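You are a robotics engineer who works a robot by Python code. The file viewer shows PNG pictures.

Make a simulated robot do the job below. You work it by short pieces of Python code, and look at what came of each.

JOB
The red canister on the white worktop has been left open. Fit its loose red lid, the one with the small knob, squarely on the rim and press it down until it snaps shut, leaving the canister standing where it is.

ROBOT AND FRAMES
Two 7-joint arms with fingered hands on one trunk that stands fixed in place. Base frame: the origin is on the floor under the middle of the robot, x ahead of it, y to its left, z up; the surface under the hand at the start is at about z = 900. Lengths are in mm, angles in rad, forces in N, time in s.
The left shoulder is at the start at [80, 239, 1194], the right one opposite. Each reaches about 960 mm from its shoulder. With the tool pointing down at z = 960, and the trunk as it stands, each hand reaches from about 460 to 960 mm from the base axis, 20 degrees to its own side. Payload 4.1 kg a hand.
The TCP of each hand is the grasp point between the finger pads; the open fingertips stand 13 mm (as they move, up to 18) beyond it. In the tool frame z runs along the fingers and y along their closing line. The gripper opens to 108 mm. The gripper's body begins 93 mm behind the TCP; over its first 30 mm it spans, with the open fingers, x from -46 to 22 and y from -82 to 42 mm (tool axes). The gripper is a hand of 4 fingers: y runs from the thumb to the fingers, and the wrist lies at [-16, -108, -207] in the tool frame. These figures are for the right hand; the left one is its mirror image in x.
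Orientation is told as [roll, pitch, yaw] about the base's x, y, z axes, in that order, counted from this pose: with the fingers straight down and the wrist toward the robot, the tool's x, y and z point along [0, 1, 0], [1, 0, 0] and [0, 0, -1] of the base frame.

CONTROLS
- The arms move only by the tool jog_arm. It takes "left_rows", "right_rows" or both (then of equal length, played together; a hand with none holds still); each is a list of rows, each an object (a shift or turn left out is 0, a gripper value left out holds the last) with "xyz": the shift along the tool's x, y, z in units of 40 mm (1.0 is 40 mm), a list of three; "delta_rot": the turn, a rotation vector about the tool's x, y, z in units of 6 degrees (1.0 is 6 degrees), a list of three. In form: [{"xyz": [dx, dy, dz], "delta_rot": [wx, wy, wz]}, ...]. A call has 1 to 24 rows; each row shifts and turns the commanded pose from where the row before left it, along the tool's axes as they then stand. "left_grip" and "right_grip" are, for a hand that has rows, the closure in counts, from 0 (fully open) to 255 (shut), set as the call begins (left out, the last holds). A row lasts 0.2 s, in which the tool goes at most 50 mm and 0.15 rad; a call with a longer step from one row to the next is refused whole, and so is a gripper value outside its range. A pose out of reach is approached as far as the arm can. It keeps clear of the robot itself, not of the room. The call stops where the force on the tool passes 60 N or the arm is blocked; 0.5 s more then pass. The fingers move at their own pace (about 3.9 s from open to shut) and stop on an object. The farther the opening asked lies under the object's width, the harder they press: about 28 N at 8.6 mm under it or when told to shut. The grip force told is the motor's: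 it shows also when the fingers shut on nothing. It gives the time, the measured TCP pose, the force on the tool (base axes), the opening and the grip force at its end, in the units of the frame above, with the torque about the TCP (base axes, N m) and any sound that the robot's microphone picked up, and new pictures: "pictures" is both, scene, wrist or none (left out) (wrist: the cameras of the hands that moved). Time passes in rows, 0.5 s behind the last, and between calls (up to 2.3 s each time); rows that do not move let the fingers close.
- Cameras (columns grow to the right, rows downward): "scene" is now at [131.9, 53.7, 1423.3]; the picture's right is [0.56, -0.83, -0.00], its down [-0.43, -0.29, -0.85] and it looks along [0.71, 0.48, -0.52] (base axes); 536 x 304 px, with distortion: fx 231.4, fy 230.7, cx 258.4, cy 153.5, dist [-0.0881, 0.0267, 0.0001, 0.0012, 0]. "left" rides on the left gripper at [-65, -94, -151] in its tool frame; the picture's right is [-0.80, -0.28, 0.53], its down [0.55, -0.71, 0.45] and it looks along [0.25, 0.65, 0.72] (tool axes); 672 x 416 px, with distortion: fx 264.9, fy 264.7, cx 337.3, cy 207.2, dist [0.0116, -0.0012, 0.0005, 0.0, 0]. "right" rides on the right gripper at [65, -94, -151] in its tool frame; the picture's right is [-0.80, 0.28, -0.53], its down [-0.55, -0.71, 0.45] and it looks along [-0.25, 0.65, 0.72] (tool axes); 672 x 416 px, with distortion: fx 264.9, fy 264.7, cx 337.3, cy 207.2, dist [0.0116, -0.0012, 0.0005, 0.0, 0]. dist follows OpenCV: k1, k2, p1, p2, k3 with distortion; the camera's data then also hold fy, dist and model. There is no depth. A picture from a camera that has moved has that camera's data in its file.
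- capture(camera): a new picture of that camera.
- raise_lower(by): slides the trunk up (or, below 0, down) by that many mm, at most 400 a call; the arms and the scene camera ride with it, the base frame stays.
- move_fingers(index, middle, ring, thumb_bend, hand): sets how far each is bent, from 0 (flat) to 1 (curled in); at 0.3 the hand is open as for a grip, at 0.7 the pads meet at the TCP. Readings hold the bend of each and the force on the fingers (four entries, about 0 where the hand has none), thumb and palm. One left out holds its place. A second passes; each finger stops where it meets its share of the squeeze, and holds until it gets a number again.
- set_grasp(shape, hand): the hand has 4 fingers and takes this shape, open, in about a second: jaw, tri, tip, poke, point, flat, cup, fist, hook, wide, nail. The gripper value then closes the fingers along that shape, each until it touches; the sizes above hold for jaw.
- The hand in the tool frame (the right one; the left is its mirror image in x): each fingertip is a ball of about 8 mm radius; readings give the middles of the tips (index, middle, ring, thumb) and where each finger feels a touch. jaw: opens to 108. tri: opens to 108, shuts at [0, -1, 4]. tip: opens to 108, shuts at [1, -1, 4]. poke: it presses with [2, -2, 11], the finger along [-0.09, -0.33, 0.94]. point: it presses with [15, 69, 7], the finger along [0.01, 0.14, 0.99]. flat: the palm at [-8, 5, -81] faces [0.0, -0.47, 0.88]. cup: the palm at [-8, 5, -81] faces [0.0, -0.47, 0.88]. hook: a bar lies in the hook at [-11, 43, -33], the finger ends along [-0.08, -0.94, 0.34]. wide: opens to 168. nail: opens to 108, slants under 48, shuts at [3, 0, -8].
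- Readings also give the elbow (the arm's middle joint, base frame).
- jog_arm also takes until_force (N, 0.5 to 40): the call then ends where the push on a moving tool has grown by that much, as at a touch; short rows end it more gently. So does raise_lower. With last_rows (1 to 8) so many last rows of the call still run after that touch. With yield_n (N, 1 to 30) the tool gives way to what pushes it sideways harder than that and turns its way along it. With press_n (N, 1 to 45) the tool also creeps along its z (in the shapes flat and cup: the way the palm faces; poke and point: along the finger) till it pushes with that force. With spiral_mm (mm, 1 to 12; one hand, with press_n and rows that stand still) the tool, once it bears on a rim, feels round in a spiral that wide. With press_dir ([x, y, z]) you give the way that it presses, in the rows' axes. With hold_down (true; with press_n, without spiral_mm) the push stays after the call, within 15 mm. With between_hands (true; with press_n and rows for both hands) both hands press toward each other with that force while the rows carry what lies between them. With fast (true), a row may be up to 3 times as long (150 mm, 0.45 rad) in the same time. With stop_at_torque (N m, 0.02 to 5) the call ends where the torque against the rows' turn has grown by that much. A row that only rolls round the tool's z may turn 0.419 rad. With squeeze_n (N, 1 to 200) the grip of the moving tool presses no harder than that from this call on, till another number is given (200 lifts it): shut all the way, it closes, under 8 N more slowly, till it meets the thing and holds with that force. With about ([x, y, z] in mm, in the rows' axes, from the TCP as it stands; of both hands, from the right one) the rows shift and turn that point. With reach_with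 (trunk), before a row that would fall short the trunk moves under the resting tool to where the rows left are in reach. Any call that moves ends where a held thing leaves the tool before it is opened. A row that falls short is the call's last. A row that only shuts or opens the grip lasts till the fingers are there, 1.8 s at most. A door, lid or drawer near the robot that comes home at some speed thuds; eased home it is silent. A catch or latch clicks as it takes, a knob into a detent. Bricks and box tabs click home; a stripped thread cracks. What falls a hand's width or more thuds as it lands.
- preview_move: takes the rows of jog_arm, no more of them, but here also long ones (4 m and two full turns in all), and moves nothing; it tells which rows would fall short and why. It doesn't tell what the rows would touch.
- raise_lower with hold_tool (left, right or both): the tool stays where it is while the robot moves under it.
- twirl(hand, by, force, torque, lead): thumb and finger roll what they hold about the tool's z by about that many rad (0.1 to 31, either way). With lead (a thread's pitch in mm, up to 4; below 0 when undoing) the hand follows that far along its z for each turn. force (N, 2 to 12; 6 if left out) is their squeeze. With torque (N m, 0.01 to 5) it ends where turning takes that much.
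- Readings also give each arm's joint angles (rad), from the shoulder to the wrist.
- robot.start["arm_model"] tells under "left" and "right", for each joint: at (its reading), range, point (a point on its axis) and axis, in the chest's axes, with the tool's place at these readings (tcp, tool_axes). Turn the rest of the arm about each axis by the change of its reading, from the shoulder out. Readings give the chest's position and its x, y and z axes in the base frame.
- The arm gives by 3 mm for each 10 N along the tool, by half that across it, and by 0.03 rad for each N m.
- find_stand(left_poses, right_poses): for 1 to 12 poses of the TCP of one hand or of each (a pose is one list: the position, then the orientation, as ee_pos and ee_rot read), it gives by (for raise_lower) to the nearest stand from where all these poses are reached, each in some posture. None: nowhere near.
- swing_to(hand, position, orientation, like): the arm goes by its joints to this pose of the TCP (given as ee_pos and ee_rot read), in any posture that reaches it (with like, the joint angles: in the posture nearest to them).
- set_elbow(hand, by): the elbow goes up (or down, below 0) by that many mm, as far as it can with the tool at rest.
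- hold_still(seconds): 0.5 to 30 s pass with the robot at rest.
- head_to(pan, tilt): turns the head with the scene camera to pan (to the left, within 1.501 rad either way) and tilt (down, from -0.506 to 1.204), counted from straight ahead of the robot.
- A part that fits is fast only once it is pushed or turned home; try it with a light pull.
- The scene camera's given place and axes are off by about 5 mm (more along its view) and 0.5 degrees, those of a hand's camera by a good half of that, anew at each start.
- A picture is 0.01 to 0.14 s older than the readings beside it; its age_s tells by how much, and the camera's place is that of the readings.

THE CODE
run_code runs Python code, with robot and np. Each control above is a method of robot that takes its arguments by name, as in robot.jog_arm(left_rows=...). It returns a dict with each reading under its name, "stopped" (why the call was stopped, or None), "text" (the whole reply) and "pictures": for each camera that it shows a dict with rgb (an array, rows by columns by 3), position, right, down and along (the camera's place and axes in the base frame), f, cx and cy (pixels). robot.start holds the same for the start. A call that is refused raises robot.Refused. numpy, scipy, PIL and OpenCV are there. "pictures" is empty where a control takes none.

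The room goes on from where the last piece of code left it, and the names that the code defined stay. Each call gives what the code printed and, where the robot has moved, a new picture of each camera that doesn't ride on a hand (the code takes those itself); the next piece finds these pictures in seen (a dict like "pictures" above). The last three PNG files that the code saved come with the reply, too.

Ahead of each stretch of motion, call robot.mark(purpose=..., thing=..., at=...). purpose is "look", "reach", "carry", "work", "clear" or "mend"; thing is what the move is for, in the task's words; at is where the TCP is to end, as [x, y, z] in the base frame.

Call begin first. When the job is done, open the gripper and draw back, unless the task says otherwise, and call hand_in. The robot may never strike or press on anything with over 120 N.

Request:
begin()

```text
The code runs in /workdir/runs/start0.
time: 0.0
left_ee_pos: [403.4, 348.0, 1241.6]
left_ee_rot: [-0.003, 0.001, 0.0]
left_ft_force: [-0.3, -0.2, -0.8]
left_wrist_torque: [-0.02, 0.0, 0.01]
left_grip_width: 107.5
left_finger_force: 0.1
left_shape: jaw
left_bend: [0.3, 0.3, 0.3, 0.3]
left_finger forces: [0.0, 0.1, 0.0, 0.0, 0.0, 0.1]
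left_fingertips: [[-8.0, 61.2, 4.5], [10.7, 60.5, 4.3], [27.0, 61.9, -0.4], [7.3, -60.7, 2.3]]
left_joint angles: [0.461, 1.806, 0.316, 2.105, -1.367, 1.573, -2.426]
left_elbow: [113.5, 604.5, 1307.6]
right_ee_pos: [599.5, -77.9, 1205.9]
right_ee_rot: [-0.001, 0.001, -0.001]
right_ft_force: [-0.6, -0.4, 0.1]
right_wrist_torque: [0.0, -0.01, -0.01]
right_grip_width: 107.9
right_finger_force: 0.0
right_shape: jaw
right_bend: [0.3, 0.3, 0.3, 0.3]
right_finger forces: [0.0, 0.1, 0.0, 0.1, 0.0, 0.1]
right_fingertips: [[8.6, 60.8, 3.6], [-10.4, 61.5, 3.7], [-28.5, 62.7, -0.3], [-7.6, -61.3, 1.7]]
right_joint angles: [1.642, 0.895, -0.906, 1.731, -1.878, 1.723, -2.032]
right_elbow: [419.7, -404.8, 1309.9]
trunk travel left (down, up): [-698.0, 242.0]
chest position: [3.3, 2.0, 1190.4]
chest axes: [[1.0, 0.0, -0.0033], [0.0, 1.0, -0.0012], [0.0033, 0.0012, 1.0]]
head pan, tilt: [0.593, 0.543]
at 0 s; pictures: scene
```

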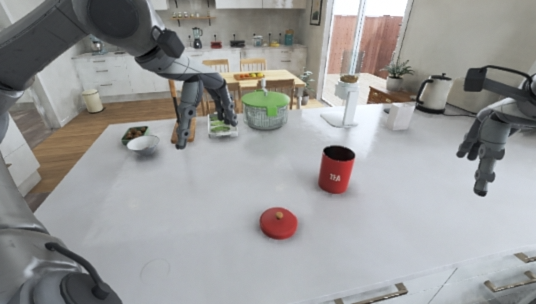

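```python
import numpy as np, cv2
from PIL import Image
print(robot.start.keys())
print(robot.start['arm_model'])
P={}
for c in ['scene','left','right']:
    r=robot.capture(camera=c)
    p=r['pictures'][c]; P[c]=p
    print(c,{k:v for k,v in p.items() if k!='rgb'})
    im=Image.fromarray(p['rgb']); im.resize((im.width*2,im.height*2),Image.LANCZOS).save(f'{c}.png')
```

```text
dict_keys(['stopped', 'text', 'time', 'left_ee_pos', 'left_ee_rot', 'left_ft_force', 'left_wrist_torque', 'left_grip_width', 'left_finger_force', 'left_shape', 'left_bend', 'left_finger forces', 'left_fingertips', 'left_joint angles', 'left_elbow', 'right_ee_pos', 'right_ee_rot', 'right_ft_force', 'right_wrist_torque', 'right_grip_width', 'right_finger_force', 'right_shape', 'right_bend', 'right_finger forces', 'right_fingertips', 'right_joint angles', 'right_elbow', 'trunk travel left (down, up)', 'chest position', 'chest axes', 'head pan, tilt', 'pictures', 'arm_model'])
{'left': {'at': [0.46024, 1.80607, 0.31573, 2.10539, -1.36642, 1.57307, -2.42618], 'range': [[-1.15192, 2.96706], [-0.40143, 2.56563], [-2.56563, 2.56563], [0.03491, 2.51327], [-2.86234, 2.86234], [-2.00713, 2.00713], [-3.00197, 3.00197]], 'point': [[66.0, 164.3, 0.7], [75.7, 237.2, 3.0], [78.9, 348.6, 30.7], [108.8, 602.7, 116.5], [184.2, 556.6, 182.5], [284.5, 360.1, 259.6], [318.0, 360.2, 215.9]], 'axis': [[0.001, -0.955, -0.2966], [0.8945, -0.1318, 0.4272], [-0.0279, -0.9702, -0.2408], [0.7019, 0.1525, -0.6958], [-0.5982, 0.6565, -0.4595], [0.521, 0.7543, 0.3994], [-0.6075, -0.001, 0.7943]], 'slides': [False, False, False, False, False, False, False], 'tcp': [394.2, 344.2, 53.4], 'tool_axes': [[0.0, 1.0, 0.0013], [1.0, 0.0, 0.0071], [0.0071, 0.0013, -1.0]]}, 'right': {'at': [1.6427, 0.89623, -0.90513, 1.73189, -1.87885, 1.72177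, -2.03069], 'range': [[-1.15192, 2.96706], [-0.40143, 2.56563], [-2.56563, 2.56563], [0.03491, 2.51327], [-2.86234, 2.86234], [-2.00713, 2.00713], [-3.00197, 3.00197]], 'point': [[66.0, -167.1, 0.3], [87.7, -233.8, 22.6], [182.4, -293.4, 48.4], [415.8, -406.9, 122.2], [470.7, -325.4, 172.3], [482.0, -97.7, 223.8], [515.3, -97.6, 180.1]], 'axis': [[-0.001, -0.9557, 0.2944], [0.0751, -0.2936, -0.953], [0.8246, -0.5191, 0.2249], [-0.4053, -0.2648, 0.875], [0.2574, 0.8854, 0.3871], [-0.713, 0.4444, -0.5423], [0.606, 0.0017, -0.7954]], 'slides': [False, False, False, False, False, False, False], 'tcp': [591.3, -81.1, 17.5], 'tool_axes': [[-0.0006, 1.0, 0.0016], [1.0, 0.0006, 0.0053], [0.0053, 0.0016, -1.0]]}}
scene {'position': array([ 131.9,   53.7, 1423.3]), 'right': array([ 0.5592, -0.8291, -0.0009]), 'down': array([-0.4305, -0.2895, -0.8549]), 'along': array([ 0.7085,  0.4784, -0.5188]), 'f': 231.4, 'cx': 258.4, 'cy': 153.5, 'fy': 230.7, 'dist': array([-0.0881,  0.0267,  0.0001,  0.0012,  0.    ]), 'model': 'radial', 'age_s': 0.019}
left {'position': array([ 308.6,  282.5, 1394. ]), 'right': array([-0.2826, -0.7984, -0.5317]), 'down': array([-0.7058,  0.5485, -0.4483]), 'along': array([ 0.6495,  0.2487, -0.7185]), 'f': 264.9, 'cx': 337.3, 'cy': 207.2, 'fy': 264.7, 'dist': array([ 0.0116, -0.0012,  0.0005,  0.    ,  0.    ]), 'model': 'radial', 'age_s': 0.048}
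right {'position': array([ 506.7,  -14.6, 1356. ]), 'right': array([ 0.2843, -0.7983,  0.531 ]), 'down': array([-0.7072, -0.5486, -0.446 ]), 'along': array([ 0.6474, -0.2488, -0.7204]), 'f': 264.9, 'cx': 337.3, 'cy': 207.2, 'fy': 264.7, 'dist': array([ 0.0116, -0.0012,  0.0005,  0.    ,  0.    ]), 'model': 'radial', 'age_s': 0.021}
at 0 s; pictures: scene.png, left.png, right.png
```

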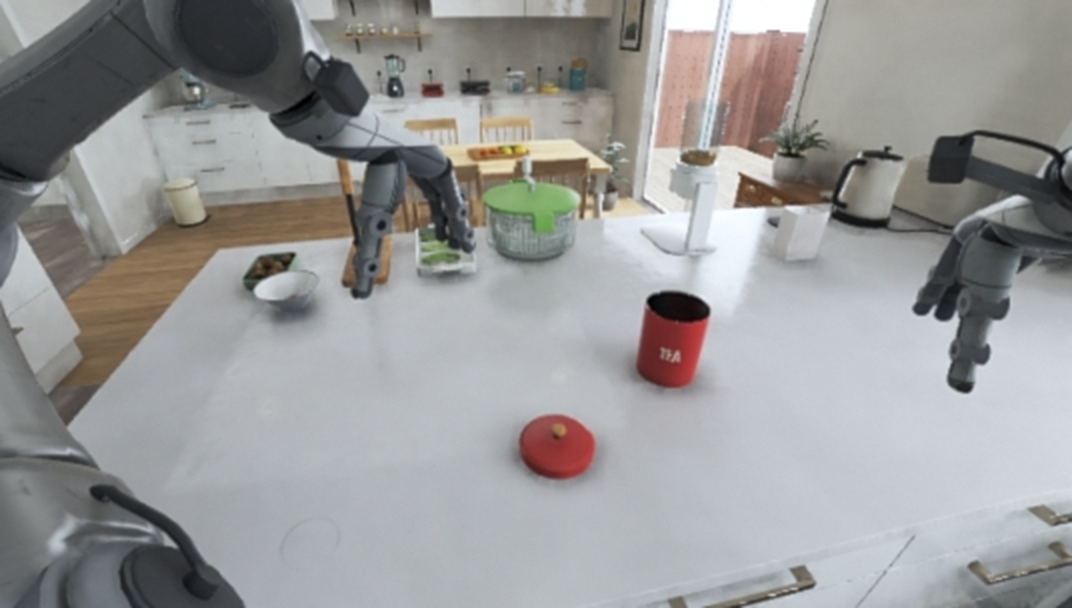

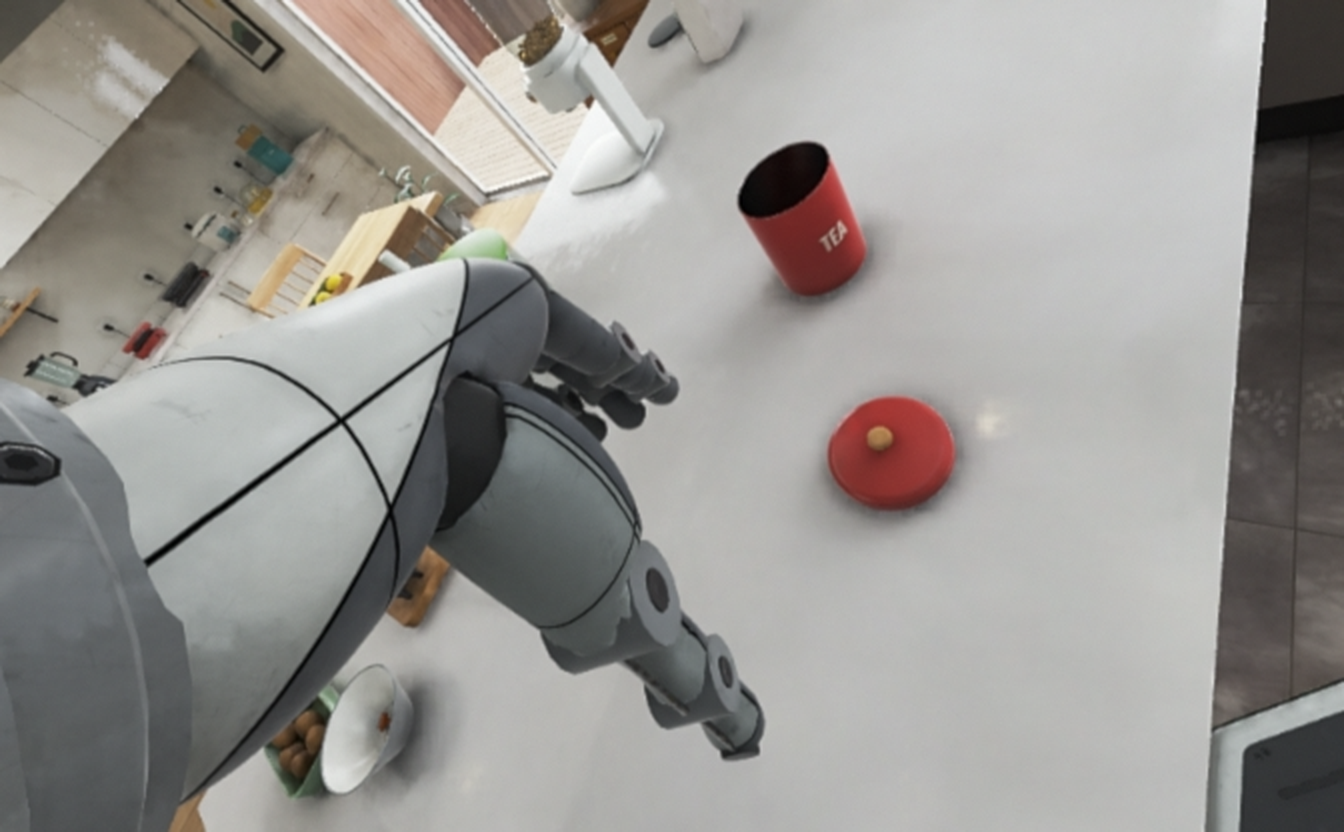

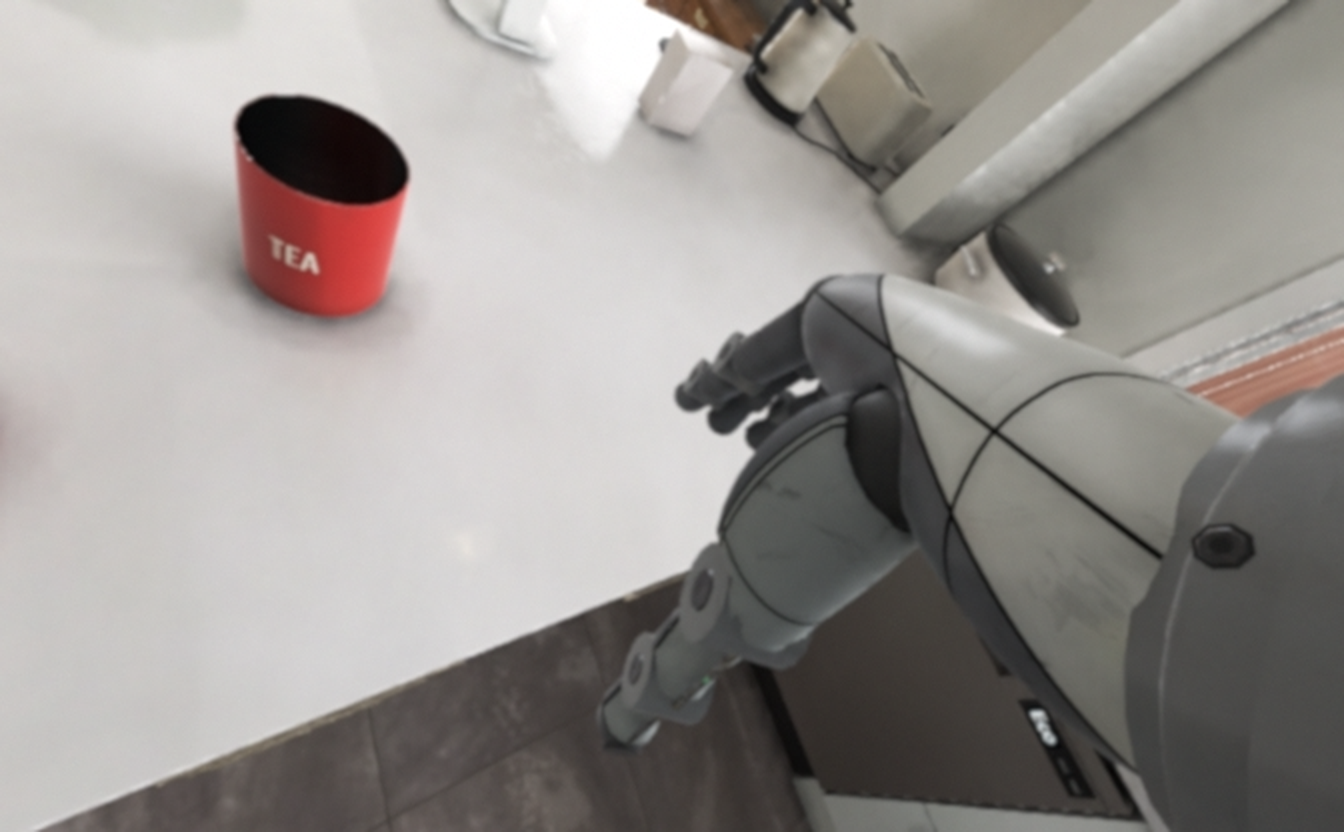

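```python
def cap(c,n=4):
    ps=[robot.capture(camera=c)['pictures'][c] for _ in range(n)]
    p=dict(ps[-1]); p['rgb']=np.mean([q['rgb'].astype(float) for q in ps],0).round().astype(np.uint8); return p
def K(p): return np.array([[p['f'],0,p['cx']],[0,p['fy'],p['cy']],[0,0,1]])
def Rc(p):
    R=np.array([p['right'],p['down'],p['along']],float); u,s,v=np.linalg.svd(R); return u@v
def proj(p,X):
    X=np.atleast_2d(X).astype(float); Xc=(X-p['position'])@Rc(p).T
    uv,_=cv2.projectPoints(Xc,np.zeros(3),np.zeros(3),K(p),np.array(p['dist'],float)); return uv[:,0]
def ray(p,uv):
    uv=np.atleast_2d(uv).astype(float)
    n=cv2.undistortPoints(uv[:,None],K(p),np.array(p['dist'],float))[:,0]
    d=np.c_[n,np.ones(len(n))]@Rc(p); return d/np.linalg.norm(d,axis=1)[:,None]
def onz(p,uv,z):
    d=ray(p,uv); t=(z-p['position'][2])/d[:,2]; return p['position']+d*t[:,None]
def tri(obs):
    A=np.zeros((3,3));b=np.zeros(3)
    for p,uv in obs:
        d=ray(p,uv)[0];M=np.eye(3)-np.outer(d,d);A+=M;b+=M@p['position']
    X=np.linalg.solve(A,b); return X,[proj(p,X)[0]-uv for p,uv in obs]
def crop(p,c,h,s=8,curves=[],pts=[]):
    x0,y0=int(c[0]-h),int(c[1]-h)
    im=np.array(Image.fromarray(p['rgb']).crop((x0,y0,x0+2*h,y0+2*h)).resize((2*h*s,2*h*s),Image.BICUBIC))
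    for cu in curves:
        uv=(proj(p,cu)-[x0,y0]+.5)*s-.5
        for q in uv: cv2.circle(im,tuple(int(round(a)) for a in q),1,(0,255,255),-1)
    for q in pts:
        q=(np.array(q)-[x0,y0]+.5)*s-.5; cv2.circle(im,tuple(int(round(a)) for a in q),2,(0,255,0),-1)
    for x in range((x0//10+1)*10,x0+2*h,10):
        X=int((x-x0+.5)*s); cv2.line(im,(X,0),(X,8),(0,0,255),1); cv2.putText(im,str(x),(X-12,20),0,.4,(0,0,255))
    for y in range((y0//10+1)*10,y0+2*h,10):
        Y=int((y-y0+.5)*s); cv2.line(im,(0,Y),(8,Y),(0,0,255),1); cv2.putText(im,str(y),(10,Y+4),0,.4,(0,0,255))
    return im
P={c:cap(c) for c in ['scene','left','right']}
Image.fromarray(np.hstack([crop(P['scene'],(279,223),25,16),crop(P['left'],(446,226),40,10)])).save('a.png')
Image.fromarray(np.hstack([crop(P['scene'],(337,170),30,10),crop(P['left'],(401,110),50,6),crop(P['right'],(160,103),60,5)])).save('b.png')
print(tri([(P['scene'],(279,215)),(P['left'],(439.5,218.5))]))
```

```text
(array([555.480863  , 266.50372523, 933.73907976]), [array([ 0.75158018, -0.50196081]), array([0.08433051, 1.40348526])])
at 0 s; pictures: a.png, b.png
```

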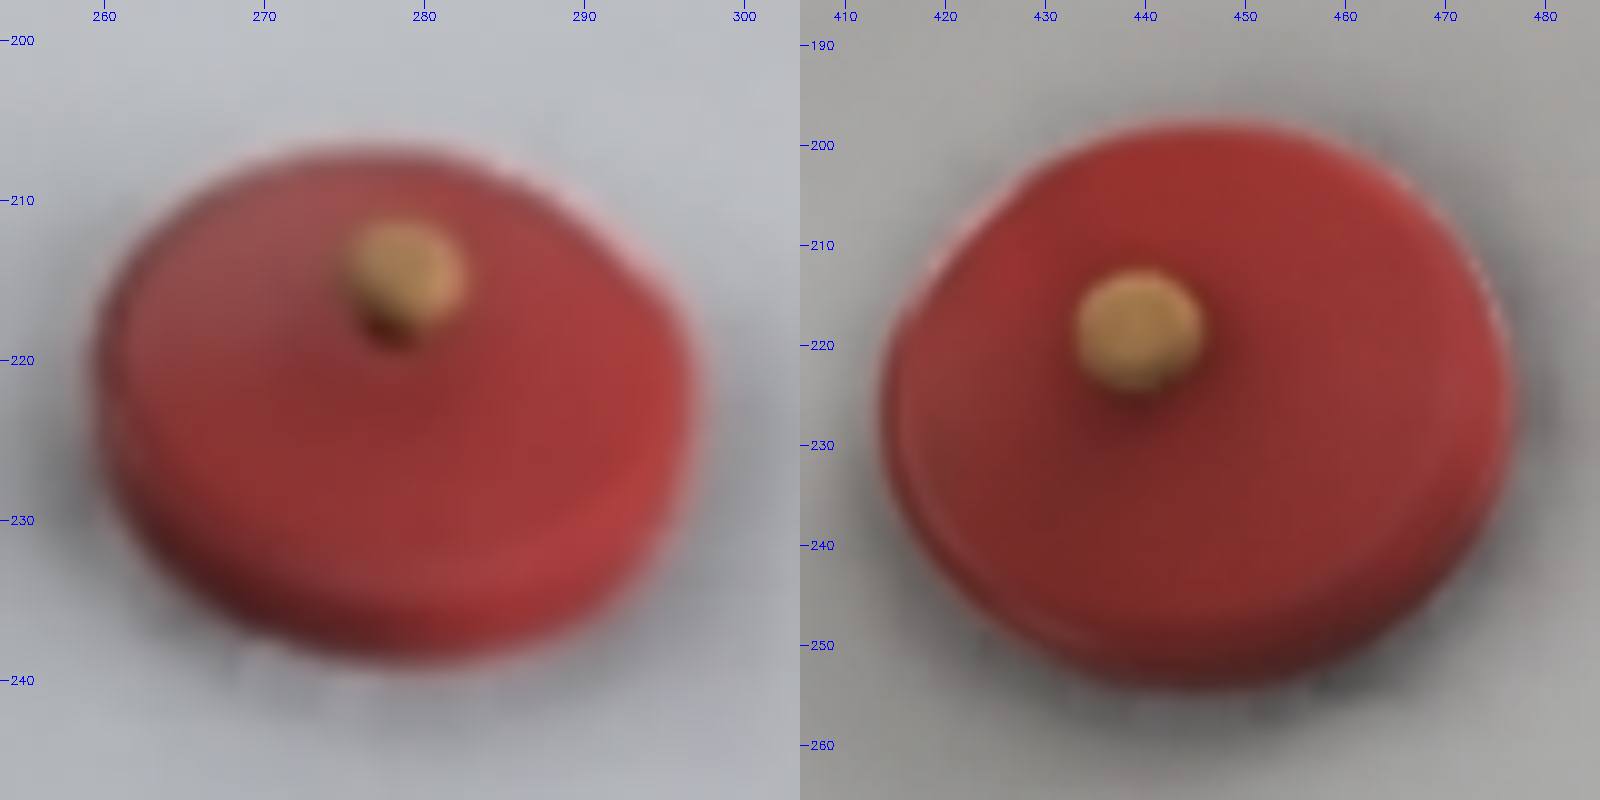

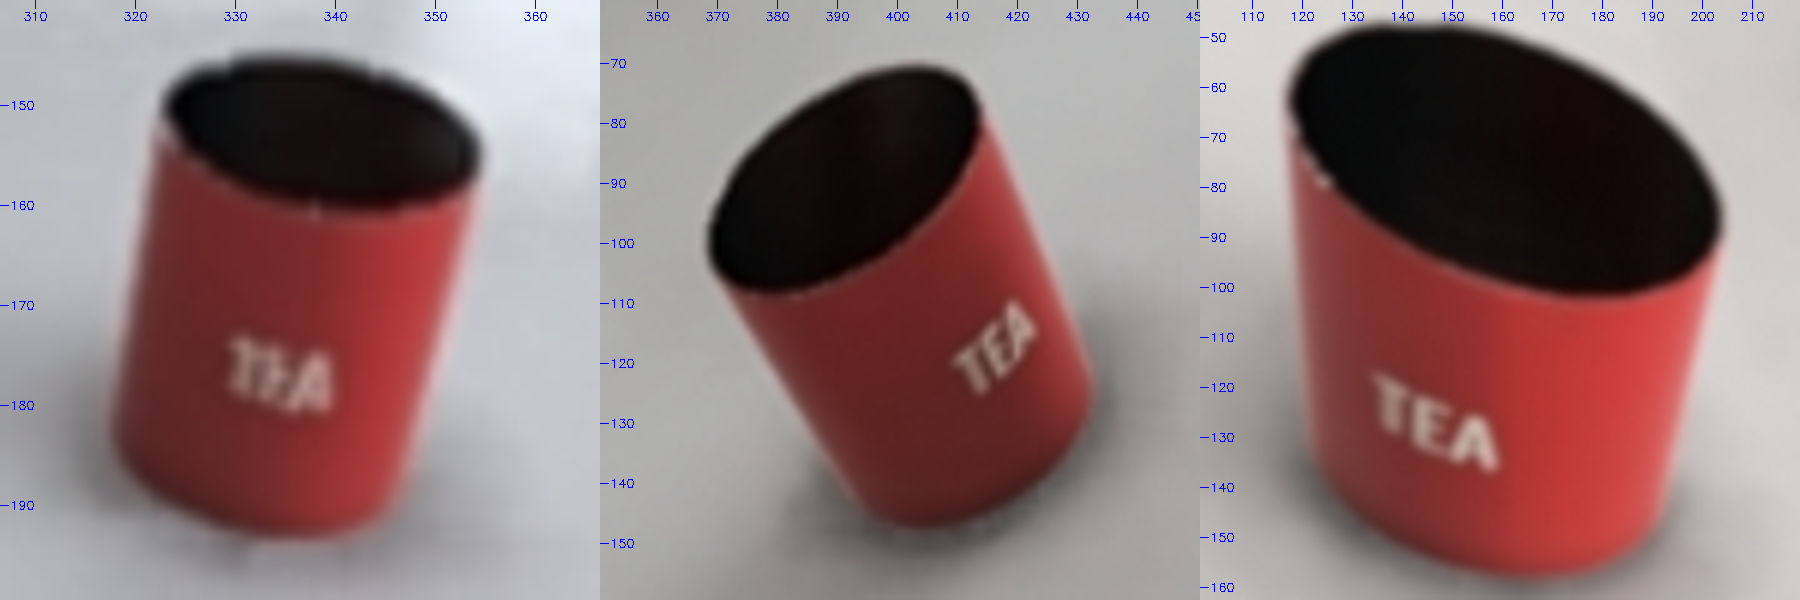

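```python
from scipy.optimize import least_squares
from scipy import ndimage as ndi
from scipy.spatial import ConvexHull
def circ(x,y,z,r,n=120):
    a=np.linspace(0,2*np.pi,n,endpoint=False); return np.c_[x+r*np.cos(a),y+r*np.sin(a),np.full(n,z)]
def contour(p,c,h,fn,s=6):
    x0,y0=int(c[0]-h),int(c[1]-h)
    im=np.array(Image.fromarray(p['rgb']).crop((x0,y0,x0+2*h,y0+2*h)).resize((2*h*s,2*h*s),Image.BICUBIC)).astype(float)
    m=fn(im).astype(np.uint8)
    m=cv2.morphologyEx(m,cv2.MORPH_OPEN,np.ones((5,5)))
    cs,_=cv2.findContours(m,cv2.RETR_EXTERNAL,cv2.CHAIN_APPROX_NONE)
    cc=max(cs,key=cv2.contourArea)[:,0].astype(float)
    return ((cc+.5)/s-.5+[x0,y0])[::8]
def sdist(poly,pts):
    h=ConvexHull(poly); return (pts@h.equations[:,:2].T+h.equations[:,2]).max(1)
red=lambda im:(im[...,0]-im[...,1])/(im[...,0]+im[...,1]+1)>0.17
dark=lambda t:(lambda im:(im[...,1]<t))
W={'scene':((337,170),30),'left':((401,110),50),'right':((160,103),64)}
sil={c:contour(P[c],*W[c],lambda im:red(im)|((im[...,1]<100)&(np.arange(im.shape[0])[:,None]<im.shape[0]*.5))) for c in W}
rim={c:contour(P[c],*W[c],lambda im:(im[...,0]<62)&(np.arange(im.shape[0])[:,None]<im.shape[0]*.55)) for c in W}
def f(v,cs):
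    x,y,zt,zb,r,ri=v; o=[]
    for c in cs:
        o+=list(sdist(proj(P[c],np.r_[circ(x,y,zt,r),circ(x,y,zb+2,r),circ(x,y,zb,r-2)]),sil[c]))
        o+=list(sdist(proj(P[c],circ(x,y,zt,ri)),rim[c]))
    return np.array(o)
for cs in [['scene','left','right'],['left','right'],['scene','right']]:
    s=least_squares(f,[780,230,1030,900,52,50],args=(cs,),loss='soft_l1',f_scale=.5); print(cs,s.x.round(1),np.std(s.fun))
    if cs==['left','right']: can=s.x
x,y,zt,zb,r,ri=can
Image.fromarray(np.hstack([crop(P[c],W[c][0],h,s,[circ(x,y,zt,r),circ(x,y,zb,r)],sil[c]) for c,h,s in [('scene',30,10),('left',50,6),('right',60,5)]])).save('b.png')
WL={'scene':((279,223),25),'left':((446,226),40)}
sl={c:contour(P[c],*WL[c],red) for c in WL}
print(tri([(P['scene'],(278.8,214.6)),(P['left'],(439.4,218.4))]))
for z0 in [896,900,904]:
  for cs in [['left'],['scene']]:
    def g(v):
        x,y,h,r=v
        return np.concatenate([sdist(proj(P[c],np.r_[circ(x,y,z0,r),circ(x,y,z0+h,r)]),sl[c]) for c in cs])
    s=least_squares(g,[555,266,15,55],loss='soft_l1',f_scale=.5); print(z0,cs,s.x.round(1),np.std(s.fun))
for z in [930,935,940,945]: print(onz(P['left'],(439.4,218.4),z),onz(P['scene'],(278.8,214.6),z))
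```

```text
['scene', 'left', 'right'] [ 820.1  194.5 1032.2  896.3   51.3   49.4] 1.4205860278622755
['left', 'right'] [ 819.6  194.  1033.   896.8   51.2   49.3] 1.5067007502617982
['scene', 'right'] [ 822.9  196.3 1028.8  891.2   51.7   49.7] 0.49063835234539377
(array([554.37934239, 266.6465966 , 936.24471655]), [array([ 0.7598767 , -0.50785644]), array([0.08585231, 1.42199692])])
896 ['left'] [557.8 265.2  13.7  56.2] 0.25823226750777506
896 ['scene'] [552.6 268.2  13.6  54.4] 0.16415923070767033
900 ['left'] [555.8 265.3  13.6  55.8] 0.2582322688669134
900 ['scene'] [549.4 266.6  13.5  53.9] 0.1641592308009318
904 ['left'] [553.8 265.5  13.5  55.3] 0.2582322595123295
904 ['scene'] [546.3 265.   13.4  53.5] 0.1641592298924013
[[560.3211716  265.06316738 930.        ]] [[556.85123404 270.20798235 930.        ]]
[[557.60865898 265.25106428 935.        ]] [[552.54400482 268.01349641 935.        ]]
[[554.89614635 265.43896118 940.        ]] [[548.23677561 265.81901048 940.        ]]
[[552.18363373 265.62685809 945.        ]] [[543.9295464  263.62452454 945.        ]]
at 0 s; pictures: b.png
```

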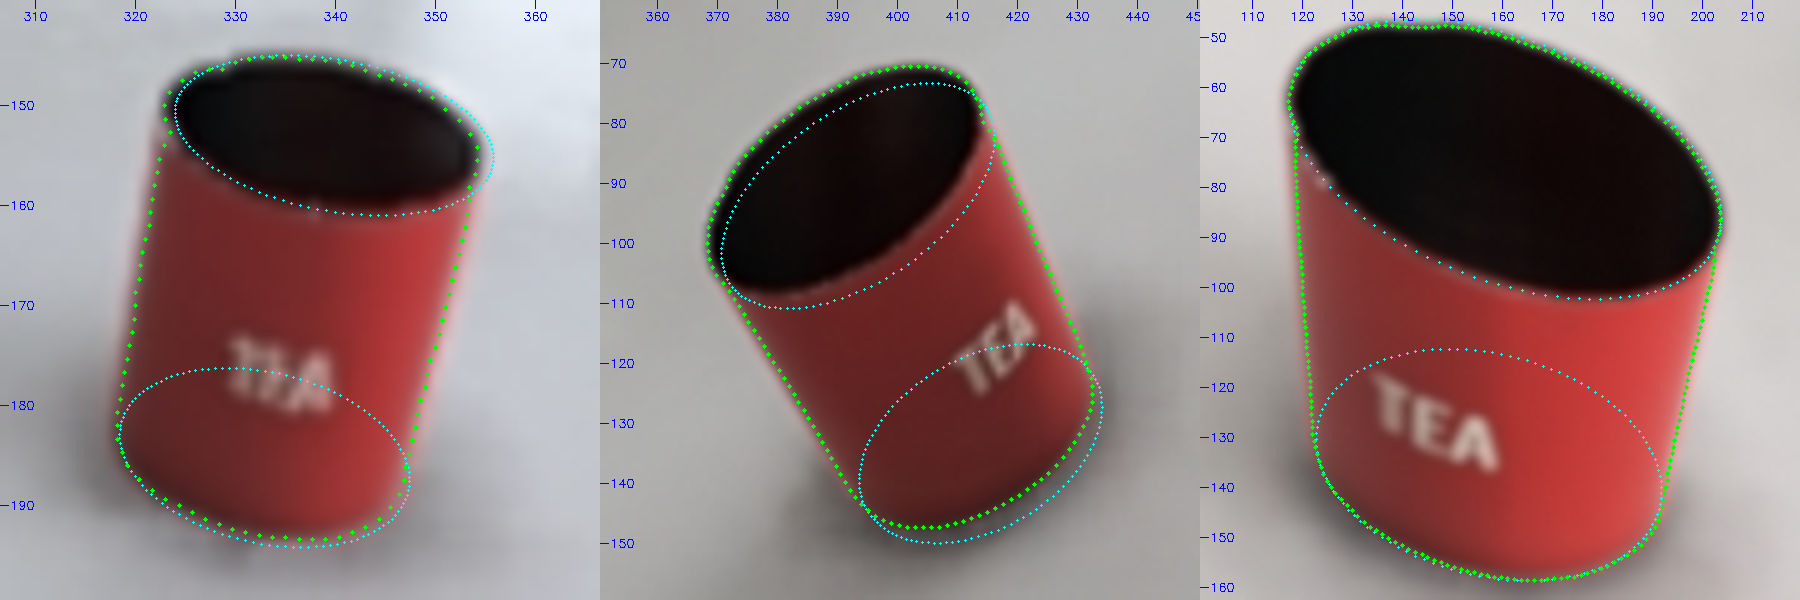

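```python
from scipy.spatial.transform import Rotation as Rot
R0=np.array([[0,1,0],[1,0,0],[0,0,-1]],float).T
def Rt(rpy): return Rot.from_euler('xyz',rpy).as_matrix()@R0
last=robot.start
def rows_path(pts,rpy=(0,0,0),st=None):
    st=st or last
    p=np.array(st['left_ee_pos'],float);R=Rt(st['left_ee_rot']);n=len(pts)
    w=Rot.from_matrix(R.T@Rt(rpy)).as_rotvec()/n if rpy is not None else np.zeros(3)
    rows=[]
    for q in pts:
        rows.append({'xyz':list(map(float,R.T@(q-p)/40)),'delta_rot':list(map(float,w/np.radians(6)))})
        p=q;R=R@Rot.from_rotvec(w).as_matrix()
    return rows
def line(to,n,st=None):
    p=np.array((st or last)['left_ee_pos'],float);t=np.arange(1,n+1)/n;s=t*t*(3-2*t)
    return [p+(np.array(to)-p)*a for a in s]
def show(r):
    print('\n'.join(l for l in r['text'].split('\n') if not l.startswith('right_')))
print(robot.preview_move(left_rows=rows_path([np.array(a,float) for a in [[555,266,1010],[555,266,940],[555,266,1110],[820,194,1110],[820,194,1050]]]))['text'])
rows=rows_path(line([555,266,1010],11))
pv=robot.preview_move(left_rows=rows);print(pv['text'])
```

```text
every row is in reach
left fingertips at the last pose, as now bent (base frame): [[879.0, 184.0, 1047.0], [879.0, 203.0, 1047.0], [880.0, 221.0, 1051.0], [757.0, 200.0, 1049.0]]
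every row is in reach
left fingertips at the last pose, as now bent (base frame): [[614.0, 256.0, 1007.0], [614.0, 275.0, 1007.0], [615.0, 293.0, 1011.0], [492.0, 272.0, 1008.0]]
at 0 s; pictures: scene
```

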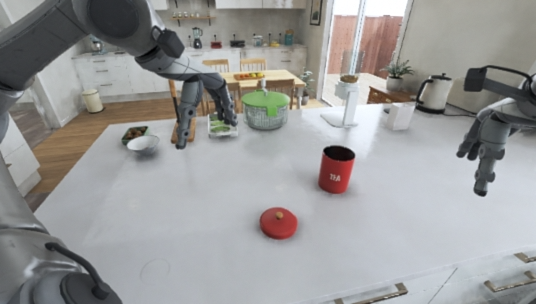

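```python
S0=robot.start
robot.mark(purpose='reach',thing='red lid (its knob)',at=[555,266,942])
last=robot.set_grasp(shape='tri',hand='left')
last=robot.jog_arm(left_rows=rows_path(line([555,266,1005],11)),left_grip=130)
show(last)
S1=last
P1={c:cap(c) for c in ['scene','left','right']}
for c in ['scene','left']:
    im=Image.fromarray(P1[c]['rgb']); im.resize((im.width*2,im.height*2),Image.LANCZOS).save(f'{c}.png')
    print({k:v for k,v in P1[c].items() if k!='rgb'})
```

```text
time: 4.2
left_ee_pos: [553.7, 266.1, 1006.1]
left_ee_rot: [0.001, 0.0, -0.001]
left_ft_force: [-0.1, -0.4, -0.3]
left_wrist_torque: [0.01, -0.02, 0.0]
left_grip_width: 52.7
left_finger_force: 0.0
left_shape: tri
left_bend: [0.5, 0.5, 0.95, 0.5]
left_finger forces: [0.0, 0.0, 0.0, 0.2, 0.0, 0.0]
left_fingertips: [[-9.1, 34.0, 4.1], [9.7, 33.5, 3.8], [26.4, -6.6, -60.0], [2.5, -34.1, 3.0]]
left_joint angles: [-0.871, 2.536, 0.744, 1.986, -1.815, 0.623, -1.838]
left_elbow: [260.6, 471.0, 1423.4]
left joints allow a turn about the tool's z of: [0.175, -0.524]
trunk travel left (down, up): [-698.0, 242.0]
chest position: [3.9, 0.6, 1193.4]
chest axes: [[1.0, -0.0001, -0.0038], [0.0001, 1.0, -0.0007], [0.0038, 0.0007, 1.0]]
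head pan, tilt: [0.593, 0.543]
{'position': array([ 132.6,   53.1, 1423.3]), 'right': array([ 0.5591, -0.8291, -0.0015]), 'down': array([-0.4309, -0.2891, -0.8548]), 'along': array([ 0.7083,  0.4786, -0.5189]), 'f': 231.4, 'cx': 258.4, 'cy': 153.5, 'fy': 230.7, 'dist': array([-0.0881,  0.0267,  0.0001,  0.0012,  0.    ]), 'model': 'radial', 'age_s': 0.026}
{'position': array([ 460. ,  201.8, 1158.5]), 'right': array([-0.2817, -0.7976, -0.5334]), 'down': array([-0.7056,  0.5489, -0.4482]), 'along': array([ 0.6503,  0.2501, -0.7174]), 'f': 264.9, 'cx': 337.3, 'cy': 207.2, 'fy': 264.7, 'dist': array([ 0.0116, -0.0012,  0.0005,  0.    ,  0.    ]), 'model': 'radial', 'age_s': 0.055}
at 4 s; pictures: scene, scene.png, left.png
```

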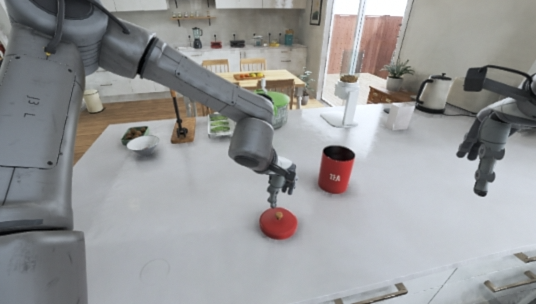

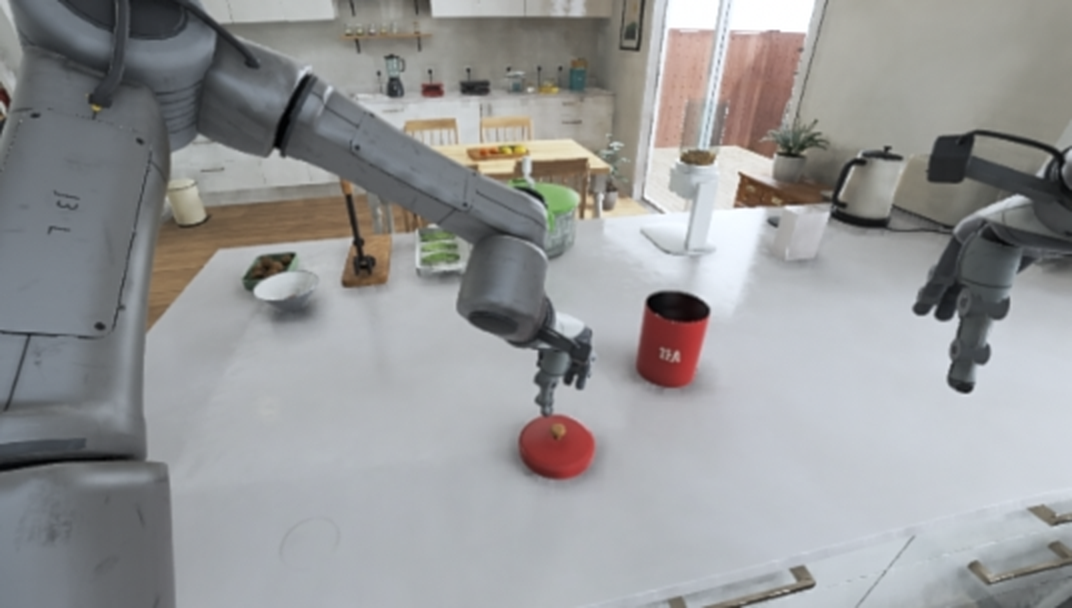

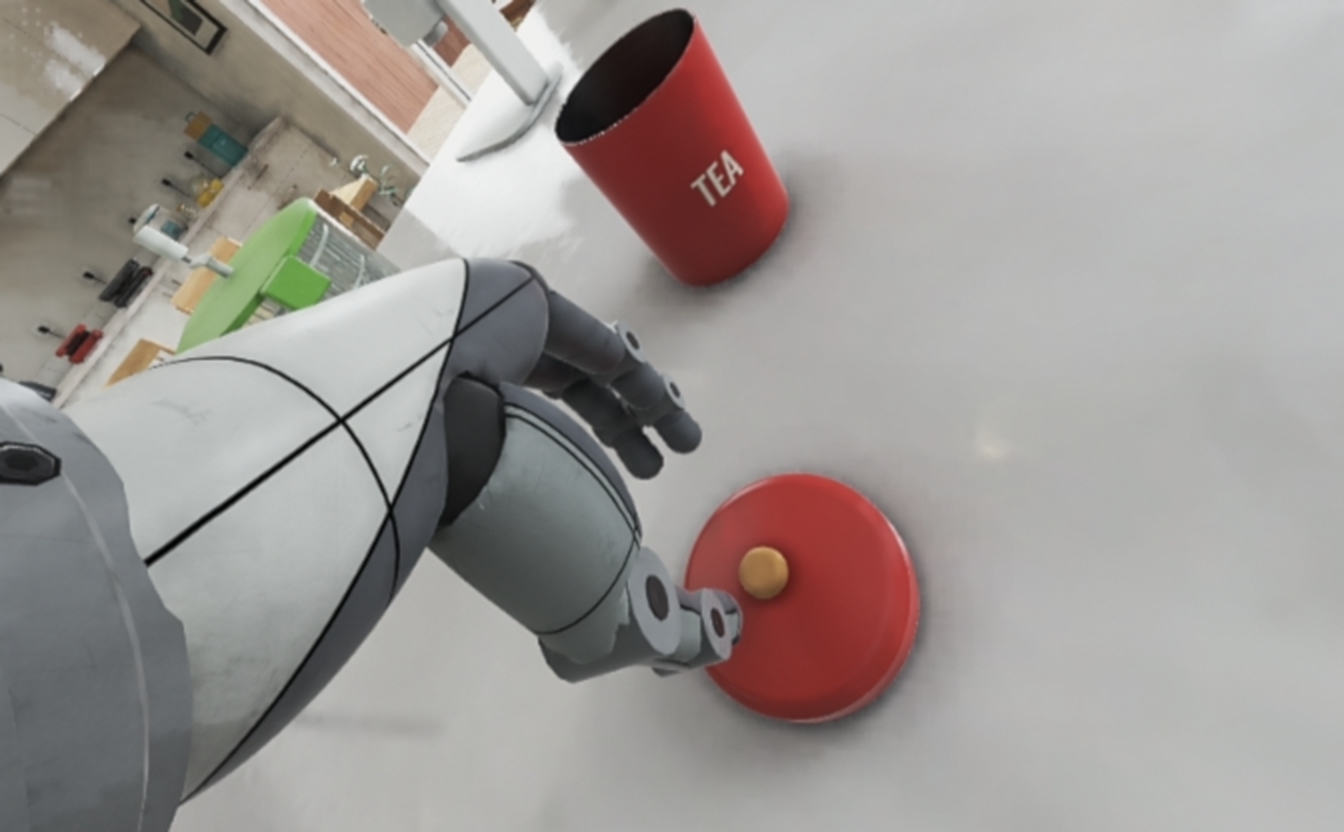

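```python
def tipsW(st): return np.array(st['left_ee_pos'])+np.array(st['left_fingertips'])@Rt(st['left_ee_rot']).T
def ballout(p,c,r,n=30):
    d=c-p['position'];d/=np.linalg.norm(d);u=np.cross(d,[0,0,1.]);u/=np.linalg.norm(u);v=np.cross(d,u);a=np.linspace(0,2*np.pi,n)
    return c+r*(np.outer(np.cos(a),u)+np.outer(np.sin(a),v))
p=P1['left']
Image.fromarray(crop(p,(385,285),85,6,[ballout(p,t,8) for t in tipsW(S1)])).save('a.png')
Image.fromarray(np.hstack([crop(p,(382,286),25,16),crop(p,(336,80),80,5)])).save('b.png')
wood=lambda im:((im[...,1]-im[...,2])/(im[...,1]+im[...,2]+1)>0.11)&(im[...,0]>im[...,1])
kn={'s0':contour(P['scene'],(279,215),8,wood),'l0':contour(P['left'],(439,218),12,wood),'l1':contour(p,(382,286),20,wood)}
for k,v in kn.items(): print(k,cv2.fitEllipse(v.astype(np.float32)))
kc={k:np.array(cv2.fitEllipse(v.astype(np.float32))[0]) for k,v in kn.items()}
print(tri([(P['left'],kc['l0']),(p,kc['l1'])]))
print(tri([(P['scene'],kc['s0']),(P['left'],kc['l0']),(p,kc['l1'])]))
```

```text
s0 ((278.7291564941406, 215.22425842285156), (7.103126525878906, 7.364490985870361), 137.610595703125)
l0 ((439.6209716796875, 218.5341339111328), (13.916386604309082, 14.628704071044922), 79.5220947265625)
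l1 ((381.8986511230469, 285.5367126464844), (26.24489974975586, 27.79362678527832), 179.11294555664062)
(array([550.30474893, 265.21110682, 945.74895771]), [array([0.44170785, 0.33610445]), array([-0.84808795, -0.78893191])])
(array([553.89441783, 266.88621506, 935.10149828]), [array([ 0.65315417, -0.77821358]), array([0.04952094, 1.81239141]), array([ 0.96064972, -0.65244247])])
at 4 s; pictures: a.png, b.png
```

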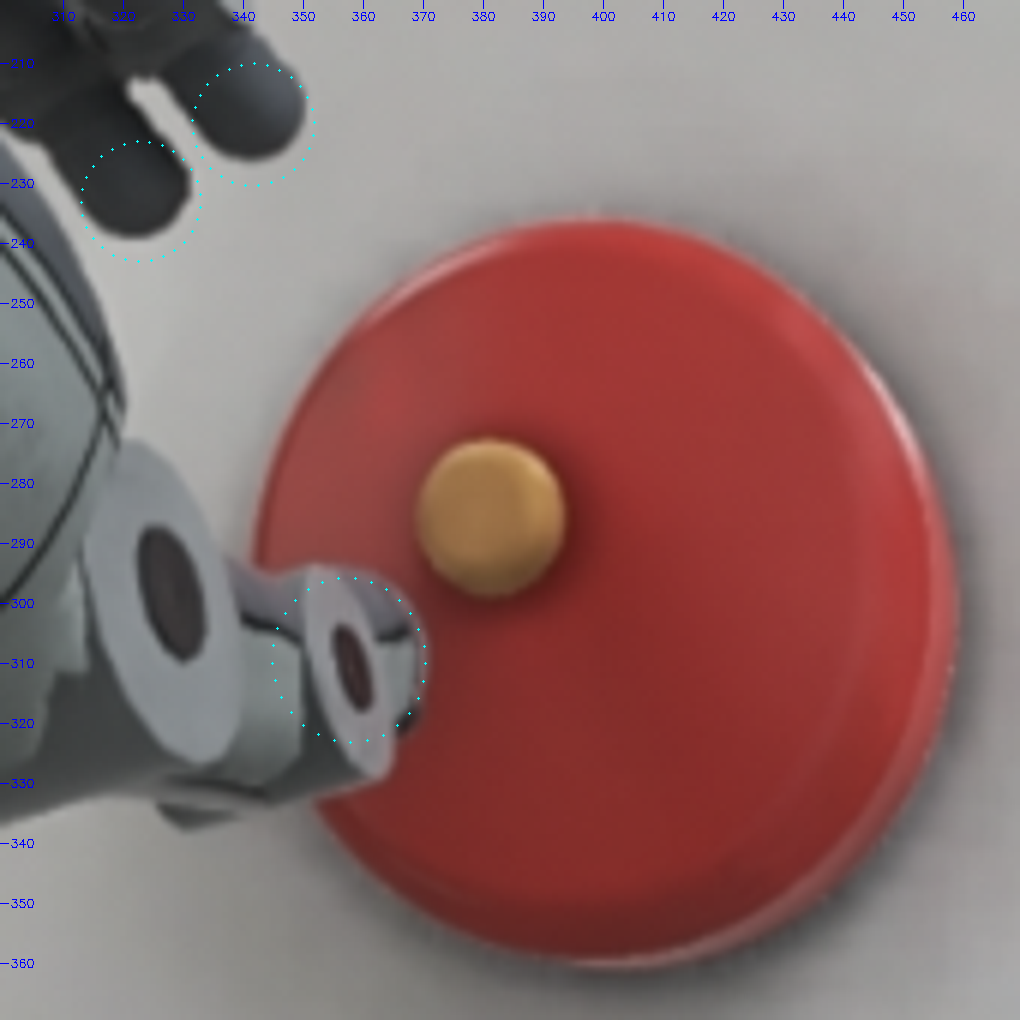

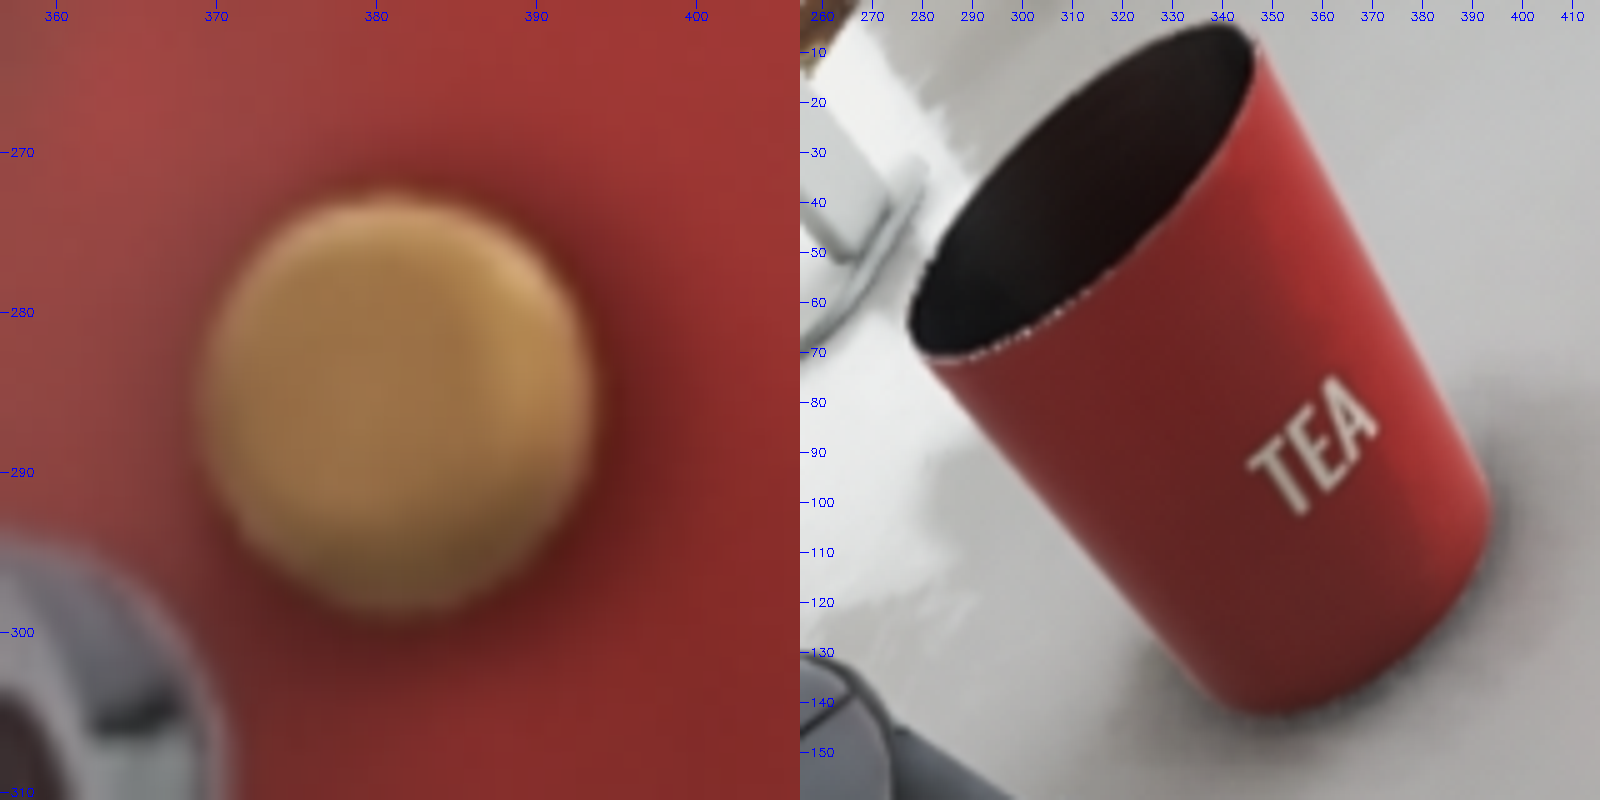

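```python
def adj(p,e):
    q=dict(p);R=Rc(p);q['position']=p['position']+e[:3]@R
    R2=Rot.from_rotvec(np.radians(e[3:])).as_matrix()@R
    q['right'],q['down'],q['along']=R2;return q
V={'s0':('scene',P['scene']),'l0':('left',P['left']),'r0':('right',P['right']),'l1':('left',P1['left'])}
SIL={'s0':sil['scene'],'l0':sil['left'],'r0':sil['right']};RIM={'s0':rim['scene'],'l0':rim['left'],'r0':rim['right']}
p=P1['left']
yy=lambda im:np.arange(im.shape[0])[:,None]/im.shape[0]; xx=lambda im:np.arange(im.shape[1])[None,:]/im.shape[1]
SIL['l1']=contour(p,(336,80),80,lambda im:(red(im)|((im[...,1]<100)&(yy(im)<.5)))&(xx(im)>.11))
RIM['l1']=contour(p,(336,80),80,lambda im:(im[...,0]<66)&(yy(im)<.5)&(xx(im)>.11))
LID={'s0':sl['scene'],'l0':sl['left']}
c=contour(p,(400,298),70,red); LID['l1']=c[~((c[:,0]<375)&(c[:,1]>290)&(c[:,1]<336))]
KN={'s0':np.array([278.8,214.8]),'l0':np.array([439.5,218.4]),'l1':np.array([381.3,285.8])}
TIP=[('l1',tipsW(S1)[0],(341.2,216.9)),('l1',tipsW(S1)[1],(321.9,229.7))]
def unpack(v):
    E={'scene':v[0:6],'left':v[6:12],'right':v[12:18]}
    return E,{k:adj(adj(p,E[c]),v[29+6*i:35+6*i]) for i,(k,(c,p)) in enumerate(V.items())}
def res(v):
    E,C=unpack(v); x,y,zt,r,ri,z0,lx,ly,lh,lr,kz=v[18:29]; o=[]
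    wt=lambda d:d/np.sqrt(len(d))*3/.35
    for k in SIL: o.append(wt(sdist(proj(C[k],np.r_[circ(x,y,zt,r),circ(x,y,z0+3,r),circ(x,y,z0,r-3)]),SIL[k])))
    for k in RIM: o.append(wt(sdist(proj(C[k],circ(x,y,zt,ri)),RIM[k])))
    for k in LID: o.append(wt(sdist(proj(C[k],np.r_[circ(lx,ly,z0,lr),circ(lx,ly,z0+lh,lr-1)]),LID[k])))
    for k in KN: o.append((proj(C[k],[lx,ly,kz])[0]-KN[k])/.3)
    for k,X,uv in TIP: o.append((proj(C[k],X)[0]-uv)/1.0)
    o.append(E['scene']/[3,3,5,.35,.35,.35]);o.append(E['left']/[2,2,3,.25,.25,.25]);o.append(E['right']/[2,2,3,.25,.25,.25])
    o.append(v[29:]/np.tile([.4,.4,.4,.07,.07,.07],len(V)));o.append([(z0-900)/5])
    return np.concatenate(o)
v0=np.r_[np.zeros(18),820,194,1033,51,49,900,554,266,14,55,938,np.zeros(6*len(V))]
s=least_squares(res,v0,diff_step=None,x_scale='jac');v=s.x
sd=np.sqrt(np.diag(np.linalg.inv(s.jac.T@s.jac)))
np.set_printoptions(suppress=True,precision=2)
print(s.cost,v[:18].reshape(3,6),v[18:29],sd[18:29],v[29:].reshape(-1,6),sep='\n')
E,C=unpack(v);x,y,zt,r,ri,z0,lx,ly,lh,lr,kz=v[18:29]
Image.fromarray(crop(C['l1'],(385,285),85,6,[ballout(C['l1'],t,8) for t in tipsW(S1)]+[circ(lx,ly,z0,lr),circ(lx,ly,z0+lh,lr-1),circ(lx,ly,kz,11,30)])).save('a.png')
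```

```text
71.75470051614691
[[ 0.8   0.62 -5.1  -0.33  0.14 -0.19]
 [ 1.23  2.63  2.59  0.07  0.15 -0.25]
 [-1.23  1.63 -1.85 -0.45  0.13 -0.21]]
[ 818.05  197.56 1035.88   51.23   49.61  899.92  551.98  269.04   14.6
   55.59  936.67]
[1.84 1.01 1.59 0.2  0.22 1.8  1.38 0.87 1.07 0.31 1.83]
[[ 0.01  0.01 -0.03 -0.01  0.01 -0.01]
 [ 0.12  0.28 -0.02  0.05 -0.04 -0.09]
 [-0.05  0.07 -0.03 -0.04  0.01 -0.02]
 [-0.07 -0.17  0.07 -0.05  0.05  0.07]]
at 4 s; pictures: a.png
```

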